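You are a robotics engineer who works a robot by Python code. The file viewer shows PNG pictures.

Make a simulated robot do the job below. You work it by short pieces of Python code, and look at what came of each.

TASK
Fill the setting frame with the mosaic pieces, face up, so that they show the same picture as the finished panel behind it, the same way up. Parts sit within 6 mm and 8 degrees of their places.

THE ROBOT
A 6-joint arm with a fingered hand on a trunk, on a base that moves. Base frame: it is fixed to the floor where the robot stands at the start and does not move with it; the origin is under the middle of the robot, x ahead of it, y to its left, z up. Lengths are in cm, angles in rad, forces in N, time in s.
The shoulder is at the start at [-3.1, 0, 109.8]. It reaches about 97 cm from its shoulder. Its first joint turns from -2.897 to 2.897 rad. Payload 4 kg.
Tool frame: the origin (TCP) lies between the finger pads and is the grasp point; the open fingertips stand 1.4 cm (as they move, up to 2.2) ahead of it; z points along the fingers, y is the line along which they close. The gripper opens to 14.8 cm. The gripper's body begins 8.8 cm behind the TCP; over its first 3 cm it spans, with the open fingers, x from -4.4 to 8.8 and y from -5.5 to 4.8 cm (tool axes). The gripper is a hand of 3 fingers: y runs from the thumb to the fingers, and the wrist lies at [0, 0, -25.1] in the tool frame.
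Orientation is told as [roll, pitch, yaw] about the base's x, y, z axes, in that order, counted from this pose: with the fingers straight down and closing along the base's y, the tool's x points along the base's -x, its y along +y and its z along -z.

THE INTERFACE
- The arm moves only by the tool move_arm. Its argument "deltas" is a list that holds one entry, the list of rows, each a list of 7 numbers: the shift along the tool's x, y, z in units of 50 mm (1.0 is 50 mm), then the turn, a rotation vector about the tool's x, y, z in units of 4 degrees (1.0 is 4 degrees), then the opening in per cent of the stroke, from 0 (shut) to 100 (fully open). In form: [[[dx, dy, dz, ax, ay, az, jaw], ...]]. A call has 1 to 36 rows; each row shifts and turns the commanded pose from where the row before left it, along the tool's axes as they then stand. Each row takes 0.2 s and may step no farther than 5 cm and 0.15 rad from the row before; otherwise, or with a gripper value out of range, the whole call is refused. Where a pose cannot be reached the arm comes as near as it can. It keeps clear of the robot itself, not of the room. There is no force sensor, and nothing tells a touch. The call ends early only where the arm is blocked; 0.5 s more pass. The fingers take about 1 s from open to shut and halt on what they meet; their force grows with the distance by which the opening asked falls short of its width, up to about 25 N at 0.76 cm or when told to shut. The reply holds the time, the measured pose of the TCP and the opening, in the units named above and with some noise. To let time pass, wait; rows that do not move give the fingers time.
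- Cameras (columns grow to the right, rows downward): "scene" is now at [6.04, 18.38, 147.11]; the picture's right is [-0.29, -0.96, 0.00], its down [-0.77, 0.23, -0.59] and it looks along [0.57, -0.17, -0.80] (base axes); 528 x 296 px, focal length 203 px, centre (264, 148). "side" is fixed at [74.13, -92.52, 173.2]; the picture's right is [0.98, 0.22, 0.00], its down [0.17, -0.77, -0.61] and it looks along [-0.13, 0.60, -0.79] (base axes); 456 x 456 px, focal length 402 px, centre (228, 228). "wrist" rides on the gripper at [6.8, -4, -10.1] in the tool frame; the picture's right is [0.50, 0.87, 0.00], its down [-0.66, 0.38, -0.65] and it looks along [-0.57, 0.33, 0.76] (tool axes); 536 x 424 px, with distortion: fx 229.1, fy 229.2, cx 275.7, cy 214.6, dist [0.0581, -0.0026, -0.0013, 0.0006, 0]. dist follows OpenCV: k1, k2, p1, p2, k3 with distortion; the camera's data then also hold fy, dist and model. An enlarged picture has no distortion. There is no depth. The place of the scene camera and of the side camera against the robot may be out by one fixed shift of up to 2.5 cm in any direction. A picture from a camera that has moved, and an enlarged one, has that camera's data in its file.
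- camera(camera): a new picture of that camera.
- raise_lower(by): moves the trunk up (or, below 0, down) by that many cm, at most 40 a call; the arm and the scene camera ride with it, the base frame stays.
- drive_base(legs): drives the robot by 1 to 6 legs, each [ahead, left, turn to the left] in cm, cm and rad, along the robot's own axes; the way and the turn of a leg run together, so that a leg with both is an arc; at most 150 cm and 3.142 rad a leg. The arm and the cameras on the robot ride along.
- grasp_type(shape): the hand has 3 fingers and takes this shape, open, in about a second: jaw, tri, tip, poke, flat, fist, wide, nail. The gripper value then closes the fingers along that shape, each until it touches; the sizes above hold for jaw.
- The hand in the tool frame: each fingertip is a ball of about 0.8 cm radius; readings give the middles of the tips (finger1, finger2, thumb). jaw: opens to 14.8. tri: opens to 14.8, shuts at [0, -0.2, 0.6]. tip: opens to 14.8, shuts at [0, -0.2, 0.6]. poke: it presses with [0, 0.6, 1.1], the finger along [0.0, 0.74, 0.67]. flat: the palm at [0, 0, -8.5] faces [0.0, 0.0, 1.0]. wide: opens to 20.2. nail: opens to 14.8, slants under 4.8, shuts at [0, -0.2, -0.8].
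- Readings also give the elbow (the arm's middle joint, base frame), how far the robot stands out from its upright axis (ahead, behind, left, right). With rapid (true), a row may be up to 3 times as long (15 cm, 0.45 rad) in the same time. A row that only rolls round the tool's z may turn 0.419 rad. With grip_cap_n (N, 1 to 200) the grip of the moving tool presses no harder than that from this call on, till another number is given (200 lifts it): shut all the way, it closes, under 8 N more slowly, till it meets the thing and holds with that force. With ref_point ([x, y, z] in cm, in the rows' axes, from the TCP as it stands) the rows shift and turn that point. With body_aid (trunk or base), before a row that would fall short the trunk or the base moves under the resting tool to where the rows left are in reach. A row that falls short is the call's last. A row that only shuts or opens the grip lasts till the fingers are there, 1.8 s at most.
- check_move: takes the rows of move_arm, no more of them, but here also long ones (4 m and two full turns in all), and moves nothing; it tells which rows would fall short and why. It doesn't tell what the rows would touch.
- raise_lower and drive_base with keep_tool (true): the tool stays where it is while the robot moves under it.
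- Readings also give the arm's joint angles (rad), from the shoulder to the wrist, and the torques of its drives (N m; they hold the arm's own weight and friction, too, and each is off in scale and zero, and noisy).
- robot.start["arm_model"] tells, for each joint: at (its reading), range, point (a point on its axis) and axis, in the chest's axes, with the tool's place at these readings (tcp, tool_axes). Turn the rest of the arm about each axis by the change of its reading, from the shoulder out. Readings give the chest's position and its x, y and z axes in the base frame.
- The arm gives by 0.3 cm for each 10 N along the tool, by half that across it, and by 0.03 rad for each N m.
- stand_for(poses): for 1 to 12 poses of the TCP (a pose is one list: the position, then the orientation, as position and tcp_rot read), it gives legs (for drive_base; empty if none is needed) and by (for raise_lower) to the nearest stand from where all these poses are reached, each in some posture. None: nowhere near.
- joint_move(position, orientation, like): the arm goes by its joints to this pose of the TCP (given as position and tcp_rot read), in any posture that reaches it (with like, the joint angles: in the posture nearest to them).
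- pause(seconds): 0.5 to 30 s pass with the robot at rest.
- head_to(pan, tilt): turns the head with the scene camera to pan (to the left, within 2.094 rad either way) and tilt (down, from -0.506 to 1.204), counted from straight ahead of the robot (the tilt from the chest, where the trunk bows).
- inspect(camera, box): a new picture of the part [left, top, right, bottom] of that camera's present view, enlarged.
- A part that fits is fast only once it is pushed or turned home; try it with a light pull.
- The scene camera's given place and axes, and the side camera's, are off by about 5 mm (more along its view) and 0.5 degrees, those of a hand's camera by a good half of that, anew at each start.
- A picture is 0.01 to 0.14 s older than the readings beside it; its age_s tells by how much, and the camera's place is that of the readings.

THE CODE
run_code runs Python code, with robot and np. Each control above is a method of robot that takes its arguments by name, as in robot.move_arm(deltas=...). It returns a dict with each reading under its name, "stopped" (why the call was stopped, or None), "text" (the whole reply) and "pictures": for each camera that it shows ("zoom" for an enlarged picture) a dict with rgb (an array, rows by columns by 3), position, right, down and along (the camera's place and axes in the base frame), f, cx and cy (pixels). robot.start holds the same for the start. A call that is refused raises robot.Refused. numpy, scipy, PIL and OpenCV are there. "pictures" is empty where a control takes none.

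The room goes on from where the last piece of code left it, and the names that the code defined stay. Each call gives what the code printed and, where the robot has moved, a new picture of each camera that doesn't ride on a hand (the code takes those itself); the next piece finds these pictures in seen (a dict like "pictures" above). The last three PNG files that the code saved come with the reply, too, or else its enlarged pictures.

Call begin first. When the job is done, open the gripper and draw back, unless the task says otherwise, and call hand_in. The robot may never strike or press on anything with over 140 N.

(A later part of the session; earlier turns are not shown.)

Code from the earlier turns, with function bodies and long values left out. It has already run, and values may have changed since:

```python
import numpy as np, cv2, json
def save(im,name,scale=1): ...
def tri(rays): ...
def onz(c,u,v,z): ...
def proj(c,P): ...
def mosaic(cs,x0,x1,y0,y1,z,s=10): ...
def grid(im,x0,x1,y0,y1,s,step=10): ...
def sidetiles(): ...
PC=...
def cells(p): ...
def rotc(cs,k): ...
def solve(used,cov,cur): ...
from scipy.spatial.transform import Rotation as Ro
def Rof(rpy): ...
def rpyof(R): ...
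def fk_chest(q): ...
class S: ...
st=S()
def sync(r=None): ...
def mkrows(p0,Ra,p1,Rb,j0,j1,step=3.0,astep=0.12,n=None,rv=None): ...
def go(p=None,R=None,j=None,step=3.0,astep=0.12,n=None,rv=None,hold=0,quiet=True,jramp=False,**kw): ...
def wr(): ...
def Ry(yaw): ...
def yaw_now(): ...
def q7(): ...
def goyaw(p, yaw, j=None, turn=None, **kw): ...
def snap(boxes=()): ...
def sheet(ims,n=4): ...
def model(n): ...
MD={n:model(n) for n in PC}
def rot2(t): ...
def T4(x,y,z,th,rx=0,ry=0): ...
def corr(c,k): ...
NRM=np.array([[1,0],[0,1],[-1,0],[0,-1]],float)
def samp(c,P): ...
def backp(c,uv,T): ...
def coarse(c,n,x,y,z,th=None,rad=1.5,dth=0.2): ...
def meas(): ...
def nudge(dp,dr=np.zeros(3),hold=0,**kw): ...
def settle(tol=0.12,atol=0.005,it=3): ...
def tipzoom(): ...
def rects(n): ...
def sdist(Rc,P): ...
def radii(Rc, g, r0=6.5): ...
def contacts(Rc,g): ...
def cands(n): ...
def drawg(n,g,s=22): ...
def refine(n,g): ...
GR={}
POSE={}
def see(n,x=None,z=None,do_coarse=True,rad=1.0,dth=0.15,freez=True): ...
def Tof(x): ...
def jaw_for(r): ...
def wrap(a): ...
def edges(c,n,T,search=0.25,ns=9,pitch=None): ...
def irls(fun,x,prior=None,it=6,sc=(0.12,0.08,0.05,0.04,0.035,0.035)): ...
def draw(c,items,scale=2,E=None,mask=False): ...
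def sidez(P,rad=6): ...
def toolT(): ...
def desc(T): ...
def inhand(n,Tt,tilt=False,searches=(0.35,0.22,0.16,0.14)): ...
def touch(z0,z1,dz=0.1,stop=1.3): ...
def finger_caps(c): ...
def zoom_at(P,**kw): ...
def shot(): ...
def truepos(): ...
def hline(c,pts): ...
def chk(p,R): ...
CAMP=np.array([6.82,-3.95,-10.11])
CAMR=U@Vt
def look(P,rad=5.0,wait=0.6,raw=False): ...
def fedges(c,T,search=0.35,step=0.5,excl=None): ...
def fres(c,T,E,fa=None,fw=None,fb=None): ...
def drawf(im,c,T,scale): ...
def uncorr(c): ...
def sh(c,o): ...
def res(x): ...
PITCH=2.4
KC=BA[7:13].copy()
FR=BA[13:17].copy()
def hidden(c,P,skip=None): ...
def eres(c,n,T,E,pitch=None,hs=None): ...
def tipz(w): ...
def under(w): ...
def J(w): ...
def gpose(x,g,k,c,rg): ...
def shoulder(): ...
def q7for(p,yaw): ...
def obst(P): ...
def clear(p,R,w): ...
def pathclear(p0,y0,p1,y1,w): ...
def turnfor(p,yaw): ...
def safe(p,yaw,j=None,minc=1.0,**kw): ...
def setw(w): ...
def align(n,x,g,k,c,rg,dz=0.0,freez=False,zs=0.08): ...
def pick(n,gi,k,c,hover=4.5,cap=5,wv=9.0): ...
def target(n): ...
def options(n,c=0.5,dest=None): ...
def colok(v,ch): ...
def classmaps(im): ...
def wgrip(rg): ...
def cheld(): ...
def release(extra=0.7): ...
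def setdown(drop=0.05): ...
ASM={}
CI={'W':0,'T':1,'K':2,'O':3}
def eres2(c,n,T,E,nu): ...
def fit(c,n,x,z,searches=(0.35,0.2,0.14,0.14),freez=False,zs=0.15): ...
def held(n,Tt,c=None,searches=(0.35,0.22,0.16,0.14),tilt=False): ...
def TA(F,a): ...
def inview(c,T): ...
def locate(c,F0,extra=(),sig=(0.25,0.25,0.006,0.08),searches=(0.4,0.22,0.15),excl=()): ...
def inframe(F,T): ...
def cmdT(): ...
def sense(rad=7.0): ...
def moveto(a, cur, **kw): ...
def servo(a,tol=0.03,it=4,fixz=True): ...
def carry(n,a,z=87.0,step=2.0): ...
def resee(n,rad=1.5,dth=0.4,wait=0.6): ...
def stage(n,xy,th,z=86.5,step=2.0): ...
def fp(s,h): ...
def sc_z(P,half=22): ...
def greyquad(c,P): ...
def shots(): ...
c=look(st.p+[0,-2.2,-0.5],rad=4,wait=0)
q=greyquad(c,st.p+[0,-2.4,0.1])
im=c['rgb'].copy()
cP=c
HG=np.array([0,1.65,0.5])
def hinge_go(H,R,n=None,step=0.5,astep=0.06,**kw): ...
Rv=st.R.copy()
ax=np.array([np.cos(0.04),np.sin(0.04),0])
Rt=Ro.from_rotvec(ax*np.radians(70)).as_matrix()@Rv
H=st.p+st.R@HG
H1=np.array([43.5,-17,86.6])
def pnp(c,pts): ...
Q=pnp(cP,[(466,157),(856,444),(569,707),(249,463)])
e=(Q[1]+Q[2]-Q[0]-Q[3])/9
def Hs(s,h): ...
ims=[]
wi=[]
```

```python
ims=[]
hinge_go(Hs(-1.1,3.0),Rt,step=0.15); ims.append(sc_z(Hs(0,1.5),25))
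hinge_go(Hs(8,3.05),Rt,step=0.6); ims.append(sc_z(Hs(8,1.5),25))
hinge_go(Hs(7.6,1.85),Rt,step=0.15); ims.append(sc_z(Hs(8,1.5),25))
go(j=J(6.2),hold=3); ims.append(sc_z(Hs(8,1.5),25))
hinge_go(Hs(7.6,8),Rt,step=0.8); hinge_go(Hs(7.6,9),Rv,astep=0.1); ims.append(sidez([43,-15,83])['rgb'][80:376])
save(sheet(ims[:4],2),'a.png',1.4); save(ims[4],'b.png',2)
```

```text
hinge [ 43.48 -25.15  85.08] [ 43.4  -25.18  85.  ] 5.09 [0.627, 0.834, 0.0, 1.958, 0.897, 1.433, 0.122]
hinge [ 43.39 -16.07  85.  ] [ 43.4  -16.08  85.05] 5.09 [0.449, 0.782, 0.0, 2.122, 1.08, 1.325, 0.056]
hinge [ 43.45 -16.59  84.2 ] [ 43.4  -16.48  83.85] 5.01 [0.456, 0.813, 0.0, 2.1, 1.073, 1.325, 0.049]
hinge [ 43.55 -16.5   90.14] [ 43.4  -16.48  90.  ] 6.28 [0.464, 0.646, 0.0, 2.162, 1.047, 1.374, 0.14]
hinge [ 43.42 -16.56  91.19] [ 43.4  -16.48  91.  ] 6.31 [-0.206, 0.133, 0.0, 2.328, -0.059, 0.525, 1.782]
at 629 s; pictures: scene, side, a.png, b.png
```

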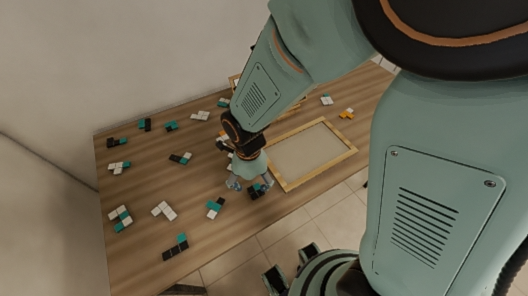

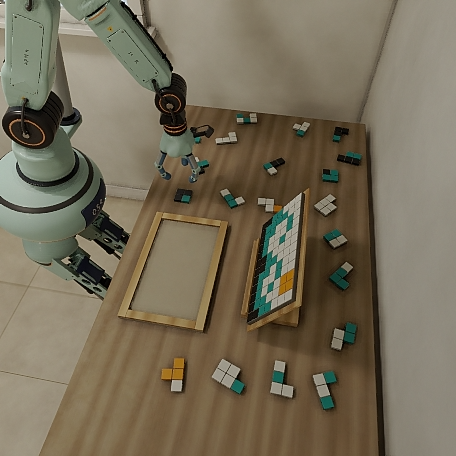

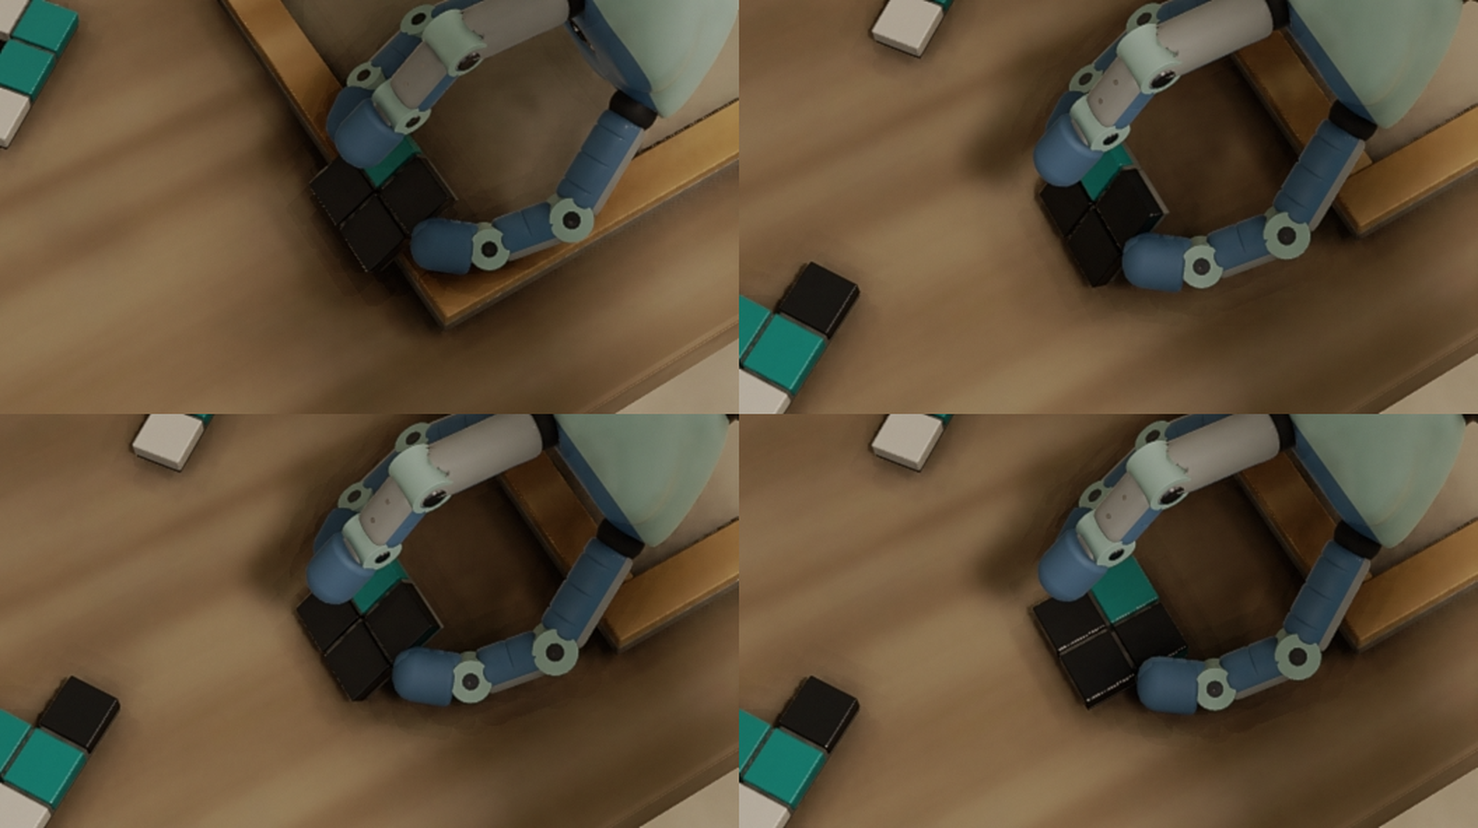

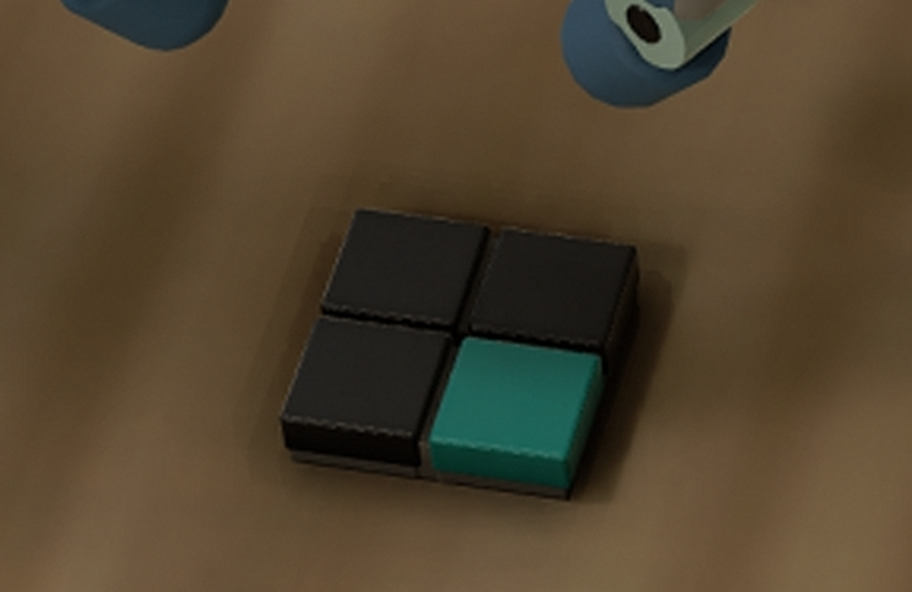

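```python
st.r=robot.grasp_type(shape='nail'); go(j=J(9),hold=2,grip_cap_n=5)
st.offs=[]
_nudge=nudge; _sync=sync
def nudge(dp,dr=np.zeros(3),**kw):
    st.offs=[(p,o+np.array(dp)) for p,o in st.offs]; return _nudge(dp,dr,**kw)
def sync(r=None): st.offs=[]; _sync(r)
def offset():
    o=[o for p,o in st.offs[-10:] if np.linalg.norm(p-st.p)<8]
    return np.mean(o,0) if o else np.zeros(3)
def look(P,rad=5.0,wait=0.6,raw=False):
    if wait: st.r=robot.pause(seconds=wait)
    nom=dict(position=st.p+st.R@CAMP,right=(st.R@CAMR)[:,0],down=(st.R@CAMR)[:,1],along=(st.R@CAMR)[:,2],f=229.1,fy=229.2,cx=275.7,cy=214.6,dist=[0.0581,-0.0026,-0.0013,0.0006,0],rgb=np.zeros((424,536,3)))
    c=zoom_at(P,rad=rad,c=nom)
    A=np.array([c['right'],c['down'],c['along']]).T; U,_,Vt=np.linalg.svd(A); Rt=U@Vt@CAMR.T
    c['tR']=Rt; c['rawp']=c['position']-Rt@CAMP; c['o']=(c['rawp']+np.array(st.r['position']))/2-st.p
    if not st.offs or np.linalg.norm(st.offs[-1][0]-st.p)>0.02: st.offs.append((st.p.copy(),c['o']))
    c['tp']=st.p+c['o'] if raw else st.p.copy(); c['position']=c['tp']+Rt@CAMP; c['oavg']=offset()
    c=corr(c,KC); c['Tw']=np.eye(4); c['Tw'][:3,:3]=Rt; c['Tw'][:3,3]=c['tp']; st.c=c
    return c
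def settle(tol=0.1,atol=0.004,it=3):
    for i in range(it):
        st.r=robot.pause(seconds=0.5); p,R=meas(); e=st.p-p; ea=Ro.from_matrix(st.R@R.T).as_rotvec()
        if np.abs(e).max()<tol+0.05 and np.abs(ea).max()<atol: break
        nudge(e*0.85,ea*0.85)
    return (-e).round(2),(-ea).round(3)
POSE['T']=np.array([43.3,-16.3,0.04,83.05])
CV=[]
for n in 'TRSQNO':
    x=POSE[n]; go([st.p[0],st.p[1],87.5])
    for i,yaw in enumerate([-3.0,-2.0,-1.0,0.0] if n!='N' else [-1.2,-2.0,-2.6]):
        safe([x[0],x[1],87.5],yaw,J(9)); 
        if i==0: settle()
        go([x[0],x[1],[85.0,86.5,85.0,86][i]]); c=look([x[0],x[1],83.05],raw=True); sc,y=coarse(c,n,x[0],x[1],83.05,x[2],rad=1.6,dth=0.25)
        y,E,e=fit(c,n,y,83.05,freez=True,zs=0.5); c['E']=edges(c,n,Tof(y),0.16); c['n']=n; c['x']=y; CV.append(c); print(n,y.round(2),len(E),c['o'].round(2)); go([x[0],x[1],87.5])
    POSE[n]=np.r_[np.mean([c['x'][:3] for c in CV if c['n']==n],0),83.05]
```

```text
T [ 43.29 -16.16   0.04  82.89] 144 [0.12 0.03 0.02]
T [ 43.44 -16.12   0.04  82.81] 144 [ 0.04  0.14 -0.06]
T [ 43.38 -16.07   0.04  83.11] 142 [0.04 0.01 0.22]
T [ 43.44 -15.94   0.03  82.97] 144 [ 0.06  0.15 -0.02]
R [44.56 -2.35  2.19 82.93] 132 [-0.15  0.01  0.14]
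R [44.77 -2.22  2.18 82.97] 144 [-0.04 -0.13  0.05]
R [44.69 -2.25  2.19 82.97] 144 [-0.26 -0.15  0.09]
R [44.85 -2.22  2.18 82.91] 136 [-0.04 -0.22 -0.16]
S [38.61 11.18  0.02 82.87] 140 [-0.19  0.02  0.07]
S [38.8  11.07  0.04 82.71] 144 [-0.2   0.08 -0.11]
S [38.78 11.21  0.03 82.97] 141 [-0.32 -0.15  0.05]
S [38.77 11.26  0.03 82.96] 144 [-0.16 -0.1  -0.01]
Q [50.75 12.04 -1.2  82.98] 144 [-0.2  -0.04 -0.12]
Q [50.8  12.03 -1.2  83.01] 144 [-0.21 -0.01 -0.02]
Q [50.85 12.03 -1.21 83.05] 144 [-0.24 -0.06 -0.06]
Q [50.9  12.1  -1.21 83.13] 144 [-0.18 -0.08 -0.02]
N [ 69.33 -14.28   1.67  83.08] 144 [-0.1   0.1   0.16]
N [ 69.27 -14.42   1.68  83.04] 144 [-0.11 -0.16  0.11]
N [ 69.29 -14.35   1.68  82.97] 144 [-0.04  0.15 -0.1 ]
at [57.65, -14.59, 87.71] [0.003, 0.008, -2.995] err [-0.31 -0.34  0.21] [-0.002 -0.008  0.005] w 9.14
O [ 57.84 -14.26  -2.45  82.99] 144 [ 0.26  0.08 -0.12]
O [ 57.88 -14.34  -2.45  82.97] 144 [ 0.23  0.11 -0.1 ]
O [ 57.82 -14.29  -2.46  82.95] 144 [ 0.1   0.18 -0.2 ]
O [ 57.94 -14.22  -2.46  82.97] 135 [ 0.14  0.15 -0.08]
at 744 s; pictures: scene, side, 1067_zoom.png, 1072_zoom.png, 1077_zoom.png
```

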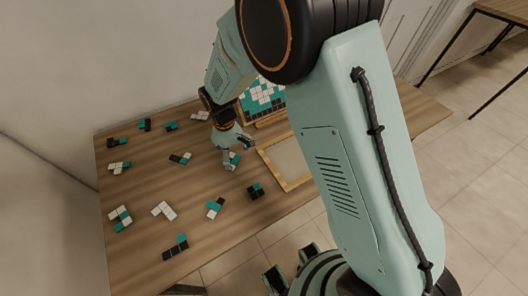

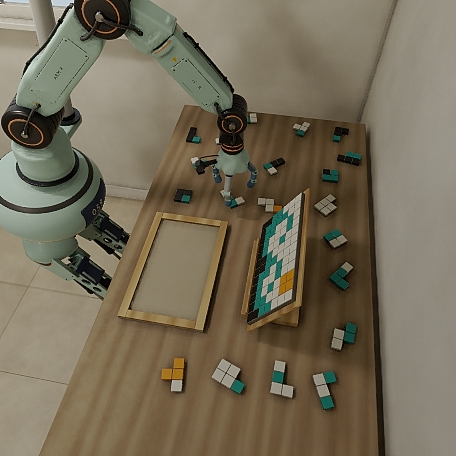

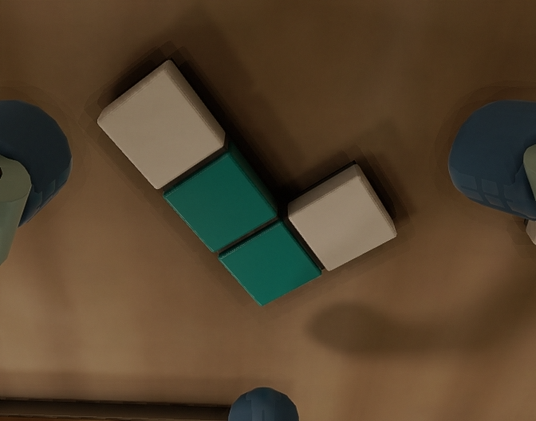

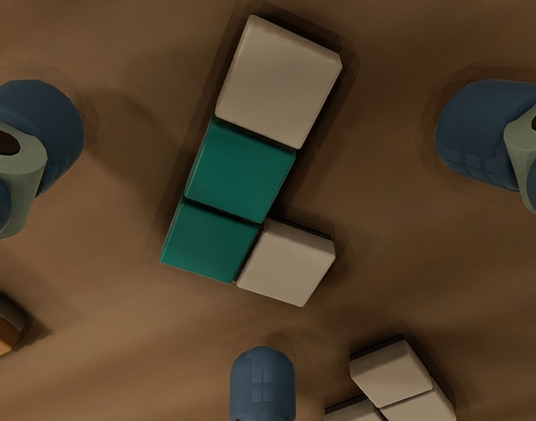

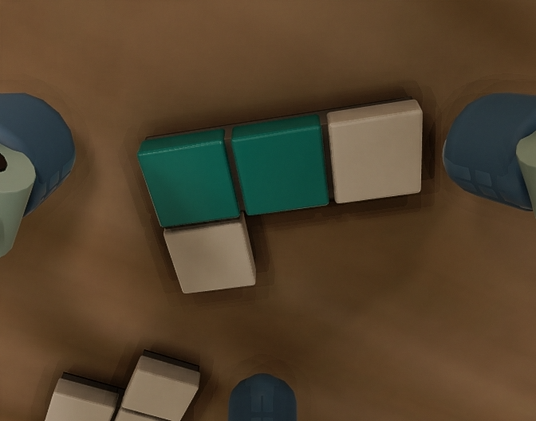

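```python
def inner_of(n):
    xy=MD[n]['xy']; return np.array([[np.linalg.norm(xy-(p+nr),axis=1).min()<0.1 for nr in NRM] for p in xy])
INN={n:inner_of(n) for n in PC}
rows=[]
for c in CV:
    n=c['n']; E=c['E']; ii=E[:,2].astype(int); ee=E[:,3].astype(int); inn=INN[n][ii,ee]
    hw=lambda y:((backp(c,E[:,:2],T4(y[0],y[1],83.03,y[2]))-MD[n]['xy'][ii]*PITCH)*NRM[ee]).sum(1)
    m=(~inn)&(E[:,4]<-0.03)
    y,e,f=irls(lambda y:hw(y)[m]-1.125,c['x'][:3],lambda y:(y-c['x'][:3])/[0.2,0.2,0.02])
    for h,i,a,fc in zip(hw(y),ii,inn,E[:,4]): rows.append((CI[MD[n]['col'][i]],a,fc,h))
rows=np.array(rows)
for ch,k in CI.items():
    for a in (0,1):
        s=''
        for lo,hi in [(-2,-0.5),(-0.5,-0.2),(-0.2,-0.03),(-0.03,0.08),(0.08,0.2),(0.2,0.5),(0.5,2)]:
            v=rows[(rows[:,0]==k)&(rows[:,1]==a)&(rows[:,2]>=lo)&(rows[:,2]<hi),3]
            s+=' | '+(('%d: '%len(v))+' '.join('%.2f'%q for q in np.percentile(v,[20,50,80])) if len(v)>5 else '-').ljust(19)
        print(ch,'in ' if a else 'out',s)
c=CV[1]; save(draw(c,[],3,c['E'])[150:1100,250:1400],'a.png')
```

```text
W out  | 234: 1.12 1.13 1.13 | 162: 1.12 1.12 1.13 | 108: 1.12 1.12 1.13 | 18: 1.12 1.14 1.15  | 72: 1.02 1.09 1.16  | 213: 1.01 1.05 1.11 | 63: 1.00 1.09 1.10 
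W in   | 72: 1.11 1.13 1.13  | 117: 1.12 1.13 1.16 | 45: 1.12 1.12 1.12  | 18: 1.12 1.14 1.16  | 45: 1.08 1.10 1.13  | 99: 1.07 1.09 1.14  | 63: 1.07 1.10 1.11 
T out  | 180: 1.11 1.12 1.13 | 63: 1.08 1.11 1.14  | 43: 1.07 1.11 1.12  | 45: 1.01 1.03 1.08  | 18: 1.00 1.04 1.07  | 99: 0.98 1.00 1.03  | 18: 0.96 0.99 1.00 
T in   | 71: 1.12 1.14 1.15  | 45: 1.11 1.14 1.15  | 38: 1.06 1.10 1.15  | 44: 1.06 1.12 1.26  | 18: 1.02 1.05 1.09  | 81: 1.01 1.05 1.06  | 88: 0.98 1.05 1.07 
K out  | 195: 1.12 1.12 1.13 | 54: 1.07 1.12 1.12  | 78: 1.04 1.07 1.10  | 18: 0.99 1.04 1.08  | 54: 0.96 1.02 1.07  | 162: 0.96 0.98 1.02 | 9: 0.97 0.98 0.99  
K in   | 90: 1.11 1.13 1.15  | 88: 1.08 1.11 1.13  | 27: 1.03 1.10 1.12  | 27: 1.03 1.10 1.13  | 27: 1.00 1.02 1.03  | 99: 0.97 1.01 1.03  | 72: 0.98 1.00 1.06 
O out  | 36: 1.07 1.10 1.13  | 9: 1.12 1.13 1.13   | -                   | -                   | 9: 1.02 1.02 1.02   | 9: 0.99 1.00 1.01   | 18: 0.99 0.99 1.00 
O in   | -                   | 9: 1.13 1.13 1.13   | -                   | 9: 1.03 1.12 1.14   | -                   | -                   | 9: 1.09 1.10 1.10
at 744 s; pictures: a.png
```

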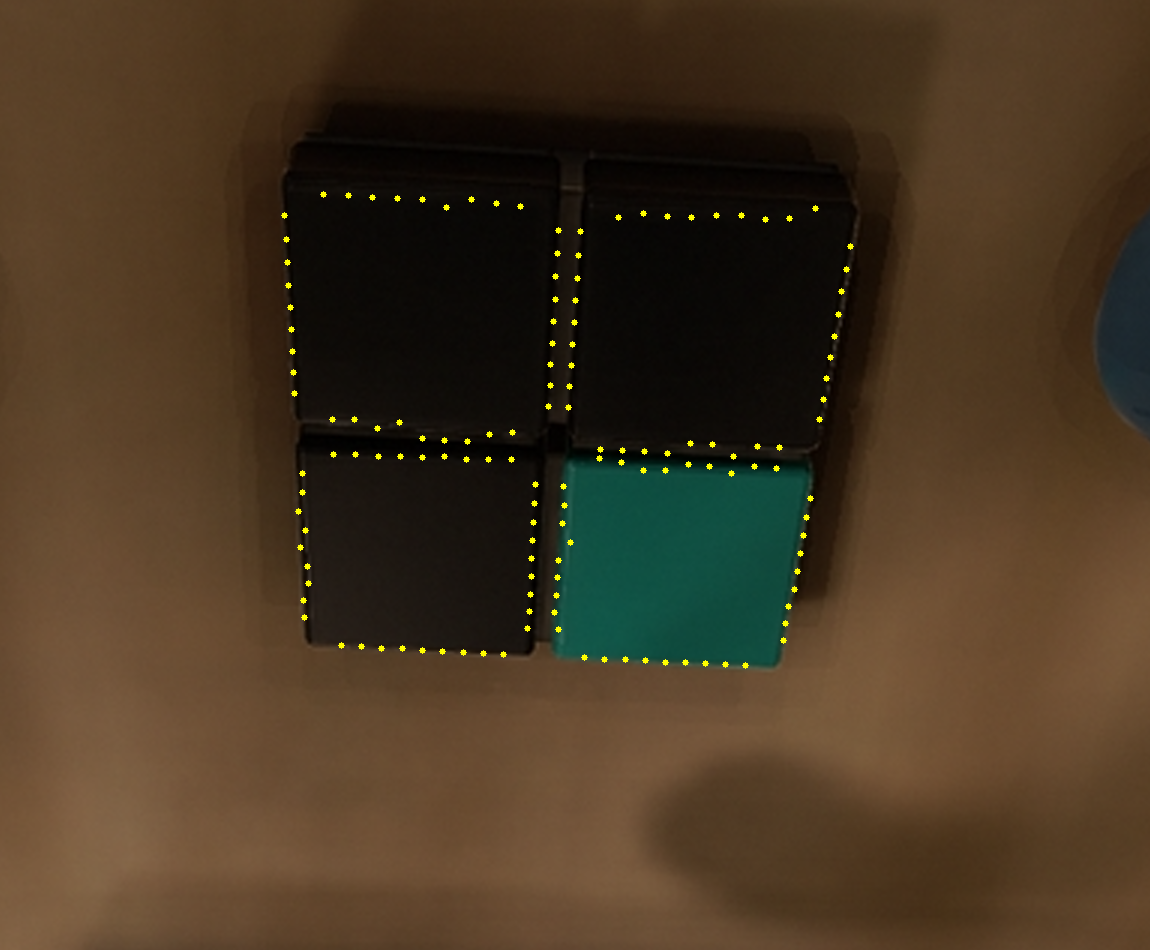

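```python
FX=[-0.7,-0.35,-0.1,0.03,0.14,0.35,0.7]
HW={0:[1.127,1.125,1.122,1.135,1.10,1.075,1.09],1:[1.125,1.12,1.105,1.06,1.04,1.02,1.02],2:[1.123,1.113,1.08,1.06,1.02,0.99,1.0]}; HW[3]=HW[1]
WW={0:[1,1,1,0.7,0.4,0.45,0.55],1:[1,0.8,0.65,0.35,0.5,0.6,0.5],2:[1,0.8,0.6,0.4,0.5,0.6,0.5]}; WW[3]=WW[1]
def eres2(c,n,T,E,nu):
    if E.shape[1]==6: raise ValueError
    ii=E[:,2].astype(int); L=backp(c,E[:,:2],T)-MD[n]['xy'][ii]*PITCH; ci=E[:,8].astype(int); w=E[:,9]
    return ((L*NRM[E[:,3].astype(int)]).sum(1)-E[:,6]-nu[ci]*(1-w)-nu[4+ci]*w)*E[:,7]
_edges=edges
def edges(c,n,T,search=0.25,ns=9,pitch=None):
    E=_edges(c,n,T,search,ns); ci=np.array([CI[k] for k in MD[n]['col']])[E[:,2].astype(int)]
    hw=np.array([np.interp(f,FX,HW[k]) for f,k in zip(E[:,4],ci)]); ww=np.array([np.interp(f,FX,WW[k]) for f,k in zip(E[:,4],ci)])
    return np.c_[E,hw,ww,ci,np.clip((E[:,4]+0.1)/0.25,0,1)].reshape(-1,10)
NUS=np.r_[np.full(4,0.006),np.full(4,0.015)]; HT=1.11; HS=1.08
_loc_src=None
def locate(c,F0,extra=(),sig=(0.25,0.25,0.006,0.08),searches=(0.4,0.22,0.15),excl=()):
    y=np.r_[F0,np.zeros(8)]; y0=y.copy(); sg=np.r_[sig,NUS]
    for s in searches:
        c['occ']=list(extra)+[(n,TA(y[:4],a)) for n,a in ASM.items() if n not in excl]
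        EF=fedges(c,Tof(y),s,step=0.3); Es={}
        for n,a in ASM.items():
            if n in excl or not inview(c,TA(y[:4],a)): continue
            c['skip']=n; E=edges(c,n,TA(y[:4],a),s,ns=6); c['skip']=None
            if len(E): Es[n]=E
        def fun(y):
            TF=Tof(y); return np.concatenate([fres(c,TF,EF)*np.where(EF[:,4]>0.05,0.4,0.8)]+[eres2(c,n,TF@T4(ASM[n][0],ASM[n][1],0.2,ASM[n][2]),E,y[4:]) for n,E in Es.items()])
        y,e,f=irls(fun,y,lambda y:(y-y0)/sg,it=4,sc=(0.12,0.07,0.04,0.03))
    c['EA']=np.vstack([EF[:,:2]]+[E[:,:2] for E in Es.values()]); sd=np.sqrt(np.diag(np.linalg.inv(f.jac.T@f.jac)))[:4]
    st.linfo=(len(EF),len(e)-len(EF),round(float(np.median(np.abs(e))),3) if len(e) else 9,sd.round(3))
    return y[:4]
for n in 'TRSQNO':
    o=np.array([fit(c,n,c['x'],83.03,freez=True,zs=0.5)[0] for c in CV if c['n']==n]); oz=np.array([c['o'][2] for c in CV if c['n']==n])
    print(n,o[:,3].round(2),(o[:,3]-oz+oz.mean()).round(2),o.mean(0).round(3),o.std(0).round(3)); POSE[n]=np.r_[o.mean(0)[:3],83.05]
```

```text
T [83.05 82.97 83.14 83.05] [83.07 83.07 82.96 83.11] [ 43.39  -16.029   0.035  83.054] [0.022 0.039 0.001 0.061]
R [83.   82.97 82.98 82.95] [82.89 82.95 82.93 83.14] [44.718 -2.254  2.185 82.977] [0.085 0.043 0.003 0.016]
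S [82.96 82.98 83.01 82.98] [82.89 83.09 82.96 82.98] [38.729 11.253  0.029 82.982] [0.036 0.019 0.005 0.019]
Q [82.98 83.   83.03 83.1 ] [83.04 82.97 83.04 83.07] [50.83  12.053 -1.206 83.028] [0.06  0.036 0.001 0.048]
N [83.06 83.05 82.98] [82.95 83.   83.14] [ 69.302 -14.348   1.675  83.027] [0.031 0.051 0.002 0.035]
O [83.02 82.98 82.96 83.01] [83.01 82.95 83.04 82.97] [ 57.867 -14.273  -2.455  82.991] [0.035 0.039 0.003 0.023]
at 744 s; pictures: none, as the robot has not moved
```

```python
ZT=83.01; FR[3]=83.63
def wgrip(rg): return 2*rg-1.6-0.2 if rg<3 else 5.85
def pick(n,gi,k,c,hover=4.5,cap=5,wv=9.0):
    g,rg=GR[n][gi]; x=POSE[n].copy(); x[3]=ZT; ims=[]; st.ims=ims
    p,yaw=gpose(x,g,k,c,rg); safe(p+[0,0,hover],yaw,J(wv)); settle(0.15,0.004)
    cc=look([x[0],x[1],x[3]],rad=5.5); sc,y=coarse(cc,n,x[0],x[1],x[3],x[2],rad=1.2)
    x,E,e=fit(cc,n,y,x[3]-cc['o'][2],freez=True,zs=0.1); print(n,'hover',x.round(2),round(sc,2),len(E),round(e,3)); ims.append(draw(cc,[(n,Tof(x))],1,E))
    if len(E)<50 or e>0.06: raise RuntimeError('poor fit')
    wo=wgrip(rg)+(1.1 if rg<3 else 0.75); setw(wo)
    lift=max(0,under(wo)-under(wgrip(rg))+0.1-c)
    x=align(n,x,g,k,c,rg,dz=1.3+lift,freez=True,zs=0.06)
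    x=align(n,x,g,k,c,rg,dz=lift,freez=True,zs=0.06)
    for i in range(2):
        p,yaw=gpose(x,g,k,c,rg)
        if np.abs(p+[0,0,lift]-st.p).max()>0.06 or abs(wrap(yaw-yaw_now()))>0.01: x=align(n,x,g,k,c,rg,dz=lift,freez=True,zs=0.04)
    if lift>0.03:
        go(j=J(wgrip(rg)+0.2),hold=3); go(st.p-[0,0,lift]); cc=look([x[0],x[1],x[3]]); x=fit(cc,n,x,x[3],freez=True,zs=0.04)[0]
    Tt0=np.linalg.inv(st.c['Tw'])@Tof(x)
    r=go(j=J(wgrip(rg)-0.62),hold=4,grip_cap_n=cap); Tt1,Tw=held(n,Tt0); w1=st.r['width']; ims.append(draw(st.c,[(n,Tw)],1,st.c['E']))
    go(st.p+[0,0,1.4],step=0.4); Tt,Tw=held(n,Tt1); ims.append(draw(st.c,[(n,Tw)],1,st.c['E'])); Tz,Twz=held(n,Tt,st.c,tilt=True)
    st.Tt=Tt; st.n=n; st.rg=rg; st.cl=c; POSE[n]=x
    print('  z',round(x[3],2),'open',Tt0[:3,3].round(2),'shut',Tt1[:2,3].round(2),w1,'lifted',Tt[:2,3].round(2),st.r['width'],st.info,'free fit z',Tz[2,3].round(2),'tilt',desc(Twz)[4:],'c',round(cheld(),2),np.linalg.norm(np.array(st.r['fingertips'])[:,:2],axis=1).round(2))
    st.Tz=Tz
    if st.info[0]<35 or np.linalg.norm(Tt[:2,3]-Tt1[:2,3])>0.25 or abs(st.r['width']-w1)>0.3: raise RuntimeError('hold changed')
    return ims
def setdown(drop=0.05):
    n=st.n; z=ZT+drop+st.Tt[2,3]; go([st.p[0],st.p[1],z+0.8]); go([st.p[0],st.p[1],z],step=0.3,hold=2)
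    T=cmdT()@st.Tt; POSE[n]=np.r_[T[:2,3],np.arctan2(T[1,0],T[0,0]),ZT]
    release(); go(st.p+[0,0,3],step=1.0); st.n=None
def sense(rad=7.0):
    n=st.n; c=look((cmdT()@st.Tt)[:3,3],rad=rad)
    Tt,Tw=held(n,st.Tt,c,searches=(0.3,0.18,0.14)); Eh=c['E']; st.dT=Tt[:2,3]-st.Tt[:2,3]; st.Tlast=Tt
    st.F=locate(c,st.F,[(n,Tw)]); st.Tw=Tw
    st.im=drawf(draw(c,[(n,Tw)]+[(m,TA(st.F,a)) for m,a in ASM.items() if inview(c,TA(st.F,a))],2,np.vstack([Eh[:,:2],c['EA']])),c,Tof(st.F),2)
    return inframe(st.F,Tw)
def carry(n,a,z=None,step=1.5):
    dest=TA(FR,a); dest[2,3]+=a[3]; Tw=dest@np.linalg.inv(st.Tt); yaw=rpyof(Tw[:3,:3])[2]
    if z is None: z=FR[3]+0.2+1.0+0.9+st.Tt[2,3]
    go([st.p[0],st.p[1],z],step=0.6)
    safe([Tw[0,3],Tw[1,3],z],yaw,step=step,astep=0.1); settle(0.12,0.004)
    T0=st.Tt.copy(); st.Tt,_=held(n,st.Tt); print('  carried',(st.Tt[:3,3]-T0[:3,3]).round(2),st.info,st.r['width'])
    if st.info[0]<35: raise RuntimeError('piece not seen in hand')
    go(Tw[:3,3],step=0.5); st.F=FR.copy(); st.F[:2]-=offset()[:2]; st.F[3]-=offset()[2]
options('T')
try: pick('T',3,1,0.08)
finally: save(sheet(st.ims,3),'a.png',1.15)
```

```text
T 0 0 pick q7 -3.0 clr 16.8/16.3 reach 34.3 cam -57 | place q7 2.9 clr 16.5 looks 122
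T 0 1 pick q7 1.2 clr 16.8/16.3 reach 34.3 cam 62 | place q7 0.8 clr 16.5 looks -117
T 0 2 pick q7 -0.9 clr 16.8/16.3 reach 34.3 cam -177 | place q7 -1.3 clr 16.5 looks 2
T 1 0 pick q7 1.7 clr 16.1/15.6 reach 34.7 cam 32 | place q7 1.3 clr 16.9 looks -147
T 1 1 pick q7 -0.4 clr 16.1/15.6 reach 34.7 cam 152 | place q7 -0.8 clr 16.9 looks -27
T 1 2 pick q7 -2.5 clr 16.1/15.6 reach 34.7 cam -87 | place q7 -2.9 clr 16.9 looks 92
T 2 0 pick q7 0.1 clr 17.6/17.3 reach 35.2 cam 122 | place q7 -0.2 clr 18.7 looks -57
T 2 1 pick q7 -2.0 clr 17.6/17.3 reach 35.2 cam -117 | place q7 -2.3 clr 18.7 looks 62
T 2 2 pick q7 2.2 clr 15.6/17.3 reach 35.2 cam 2 | place q7 1.9 clr 15.5 looks -177
T 3 0 pick q7 -1.4 clr 18.7/18.5 reach 34.8 cam -147 | place q7 -1.8 clr 16.9 looks 32
T 3 1 pick q7 2.8 clr 15.7/18.0 reach 34.8 cam -27 | place q7 2.4 clr 16.9 looks 152
T 3 2 pick q7 0.7 clr 18.7/18.5 reach 34.8 cam 92 | place q7 0.3 clr 16.9 looks -87
T hover [ 43.39 -16.01   0.03  83.09] 0.95 144 0.009
  z 83.02 open [ 0.43  0.18 -0.23] shut [0.23 0.21] 5.67 lifted [0.18 0.2 ] 5.63 (136, 0.005) free fit z -0.32 tilt [-0.003 -0.009] c 0.29 [3.32 3.41 3.46]
at 766 s; pictures: scene, side, a.png
```

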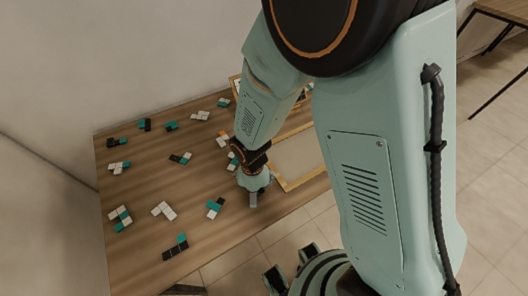

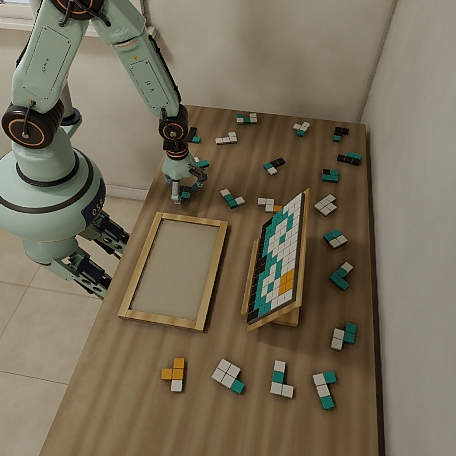

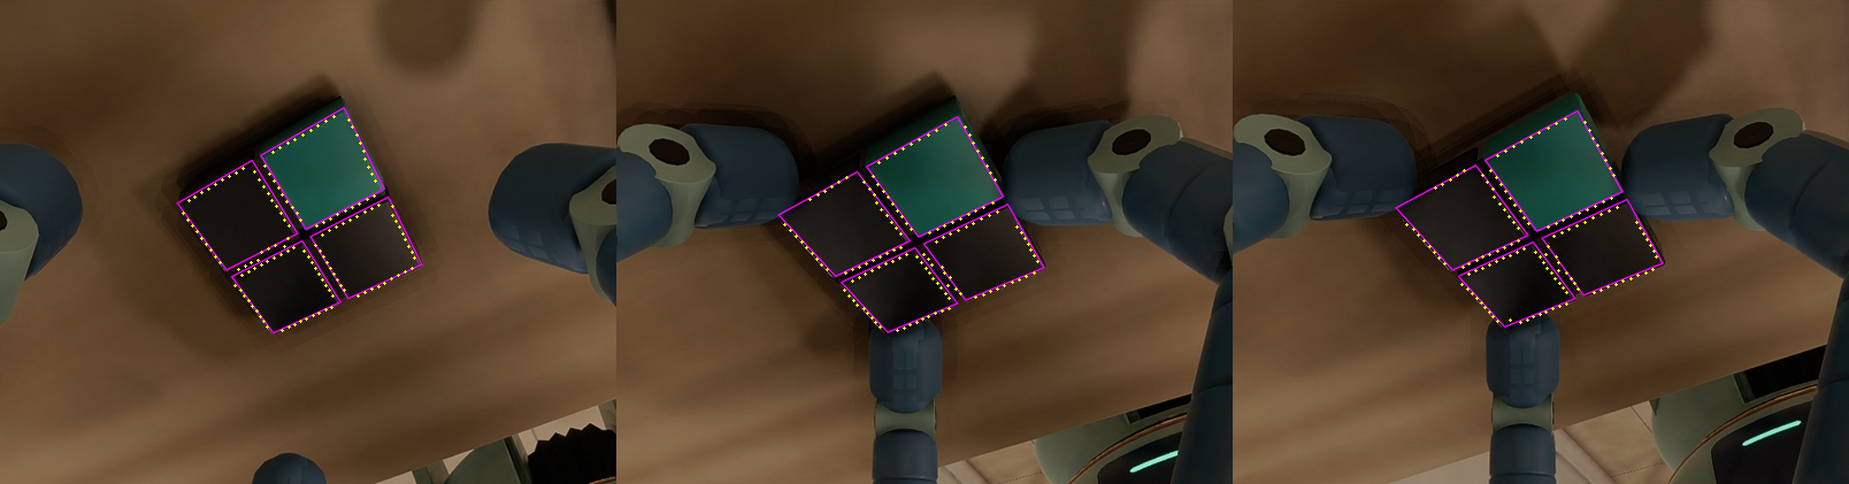

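```python
def fbot(): return float(np.array(st.r['fingertips'])[:,2].mean()+0.79)
def cheld(): return st.Tt[2,3]+1.0-fbot()
def usez(wt=0.75):
    Tt=st.Tt.copy(); Tt[2,3]+=wt*(st.Tz[2,3]-Tt[2,3]); Tt[:2,3]+=wt*(st.Tz[:2,3]-Tt[:2,3]); st.Tt,_=held(st.n,Tt,st.c)
usez(); print(st.Tt[:3,3],cheld(),st.r['fingertips'])
a=np.r_[target('T')+[0.06,-0.06],0,1.15]
carry('T',a); cur=servo(a); save(st.im,'a.png'); print(st.F,offset(),st.r['fingertips'])
```

```text
[ 0.23468603  0.17114024 -0.29417508] 0.18582491969565806 [[2.84, 1.72, -0.27], [-2.94, 1.73, -0.29], [-0.01, -3.46, -0.25]]
  carried [ 0.03 -0.04  0.  ] (135, 0.01) 5.63
  off [ 0.042 -0.112  0.008 -0.056] hand [ 0.01 -0.  ] (135, 0.012) (67, 0, 0.005, array([0.075, 0.052, 0.003, 0.07 ]))
  off [0.009 0.036 0.003 0.029] hand [ 0.01 -0.02] (134, 0.013) (63, 0, 0.005, array([0.076, 0.051, 0.003, 0.071]))
  off [0.011 0.035 0.001 0.031] hand [ 0.01 -0.02] (134, 0.014) (64, 0, 0.005, array([0.076, 0.051, 0.003, 0.071]))
  off [-0.036 -0.057 -0.037  0.003] hand [-0.09  0.02] (136, 0.013) (65, 0, 0.004, array([0.073, 0.051, 0.003, 0.069]))
[ 49.0676931  -40.21225834   0.03867986  83.62362054] [-0.07052342  0.02062095 -0.15693112] [[2.88, 1.66, -0.47], [-2.95, 1.64, -0.29], [-0.01, -3.46, -0.25]]
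at 777 s; pictures: scene, side, a.png
```

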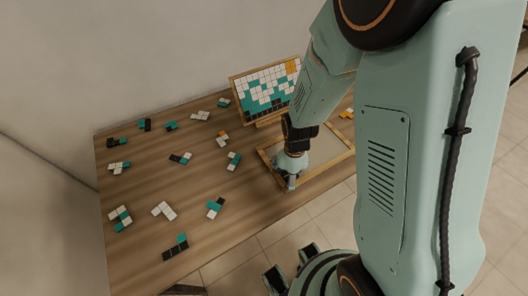

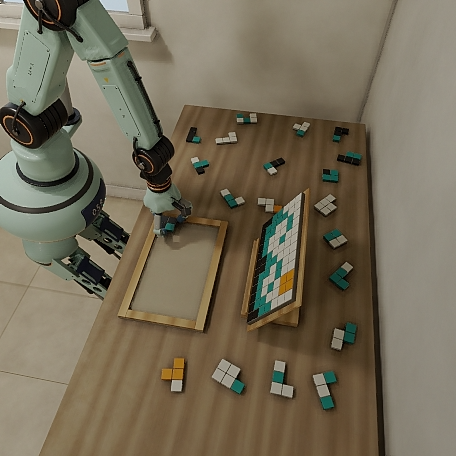

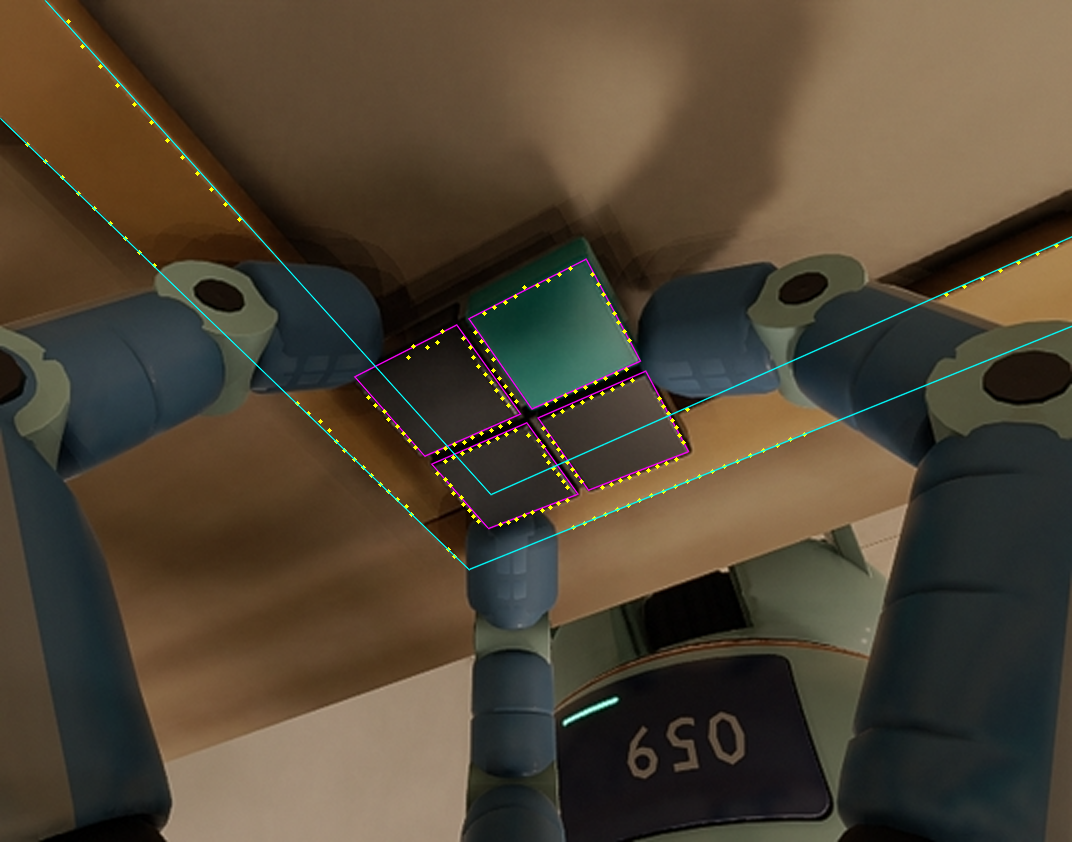

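```python
def locate(c,F0,extra=(),sig=(0.2,0.2,0.005,0.055),searches=(0.4,0.22,0.15),excl=(),raw=False):
    y=np.r_[F0,np.zeros(8)]; y0=np.r_[FR,np.zeros(8)]; sg=np.r_[sig,NUS]
    if not raw: o=0.5*(c['oavg']+c['o']); y0[:2]-=o[:2]; y0[3]-=o[2]
    for s in searches:
        c['occ']=list(extra)+[(n,TA(y[:4],a)) for n,a in ASM.items() if n not in excl]
        EF=fedges(c,Tof(y),s,step=0.3); Es={}
        for n,a in ASM.items():
            if n in excl or not inview(c,TA(y[:4],a)): continue
            c['skip']=n; E=edges(c,n,TA(y[:4],a),s,ns=6); c['skip']=None
            if len(E): Es[n]=E
        def fun(y):
            TF=Tof(y); return np.concatenate([fres(c,TF,EF)*np.where(EF[:,4]>0.05,0.4,0.8)]+[eres2(c,n,TF@T4(ASM[n][0],ASM[n][1],0.2,ASM[n][2]),E,y[4:]) for n,E in Es.items()])
        y,e,f=irls(fun,y,lambda y:(y-y0)/sg,it=4,sc=(0.12,0.07,0.04,0.03))
    c['EA']=np.vstack([EF[:,:2]]+[E[:,:2] for E in Es.values()]); sd=np.sqrt(np.diag(np.linalg.inv(f.jac.T@f.jac)))[:4]
    st.linfo=(len(EF),len(e)-len(EF),round(float(np.median(np.abs(e))),3) if len(e) else 9,'dz %.2f sd %.2f'%(y[3]-y0[3],sd[3]))
    return y[:4]
def sense(rad=7.5):
    n=st.n; c=look((cmdT()@st.Tt)[:3,3],rad=rad)
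    Tt,Tw=held(n,st.Tt,c,searches=(0.3,0.18,0.14)); Eh=c['E']; st.dT=np.r_[Tt[:2,3]-st.Tt[:2,3],wrap(desc(Tt)[3]-desc(st.Tt)[3])]; st.Tlast=Tt; info=st.info
    Tz,Twz=held(n,Tt,c,searches=(0.14,0.14),tilt=True); st.Tz=Tz; st.info=info+('fz %.2f'%(Tz[2,3]-Tt[2,3]),desc(Twz)[4:])
    st.F=locate(c,st.F,[(n,Tw)]); st.Tw=Tw
    st.im=drawf(draw(c,[(n,Tw)]+[(m,TA(st.F,a)) for m,a in ASM.items() if inview(c,TA(st.F,a))],2,np.vstack([Eh[:,:2],c['EA']])),c,Tof(st.F),2)
    return inframe(st.F,Tw)
def servo(a,tol=0.04,it=4):
    for i in range(it):
        cur=sense(); d=cur-a; print('  off',d.round(3),'hand',st.dT.round(2),st.info,st.linfo)
        if np.abs(d[:2]).max()<tol and abs(d[2])<0.008 and abs(d[3])<0.08: break
        if i<it-1: moveto(a,cur,step=0.5)
    return cur
cur=servo(a,it=3)
a2=a.copy(); a2[3]=0.8-cheld()+0.03; print(a2)
moveto(a2,cur,step=0.2); cur=servo(a2,it=2); im1=st.im; s1=sidez([42.6,-28.6,83.5])['rgb']
release(); st.n=None; go(st.p+[0,0,2.5],step=0.8); go(j=J(10),hold=1)
c=look(st.Tw[:3,3],rad=7); F=locate(c,st.F,[('T',TA(st.F,a))]); T=TA(F,a); x,E,e=fit(c,'T',desc(T)[[0,1,3]],T[2,3],freez=True,zs=0.3); print(inframe(F,Tof(x))-np.r_[target('T'),0,0],st.linfo)
save(np.hstack([im1,drawf(draw(c,[('T',Tof(x))],2,E),c,Tof(F),2)]),'a.png',0.9); save(np.hstack([s1,sidez([42.6,-28.6,83.5])['rgb']]),'b.png',1.8)
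```

```text
off [-0.205  0.036 -0.025 -0.186] hand [-0.04  0.03  0.01] (136, 0.012, 'fz -0.04', array([-0.004, -0.002])) (70, 0, 0.006, 'dz -0.02 sd 0.05')
  off [-0.01  -0.094  0.009 -0.089] hand [-0.02  0.03  0.01] (132, 0.015, 'fz -0.05', array([-0.002, -0.012])) (72, 0, 0.007, 'dz -0.02 sd 0.05')
  off [ 0.072 -0.016 -0.     0.074] hand [-0.02  0.03  0.01] (133, 0.014, 'fz -0.05', array([-0.002, -0.007])) (73, 0, 0.008, 'dz -0.01 sd 0.05')
[-5.94       11.94        0.          0.65074761]
  off [-0.052  0.113  0.002  0.021] hand [-0.03  0.05  0.  ] (138, 0.011, 'fz -0.05', array([ 0.005, -0.001])) (70, 0, 0.007, 'dz -0.02 sd 0.05')
  off [-0.054  0.11   0.003  0.004] hand [-0.03  0.05  0.  ] (138, 0.012, 'fz -0.08', array([ 0.003, -0.004])) (70, 0, 0.007, 'dz -0.02 sd 0.05')
[ 0.20162661 -0.11419912 -0.00197078  0.09183053] (122, 0, 0.007, 'dz -0.02 sd 0.05')
at 786 s; pictures: scene, side, a.png, b.png
```

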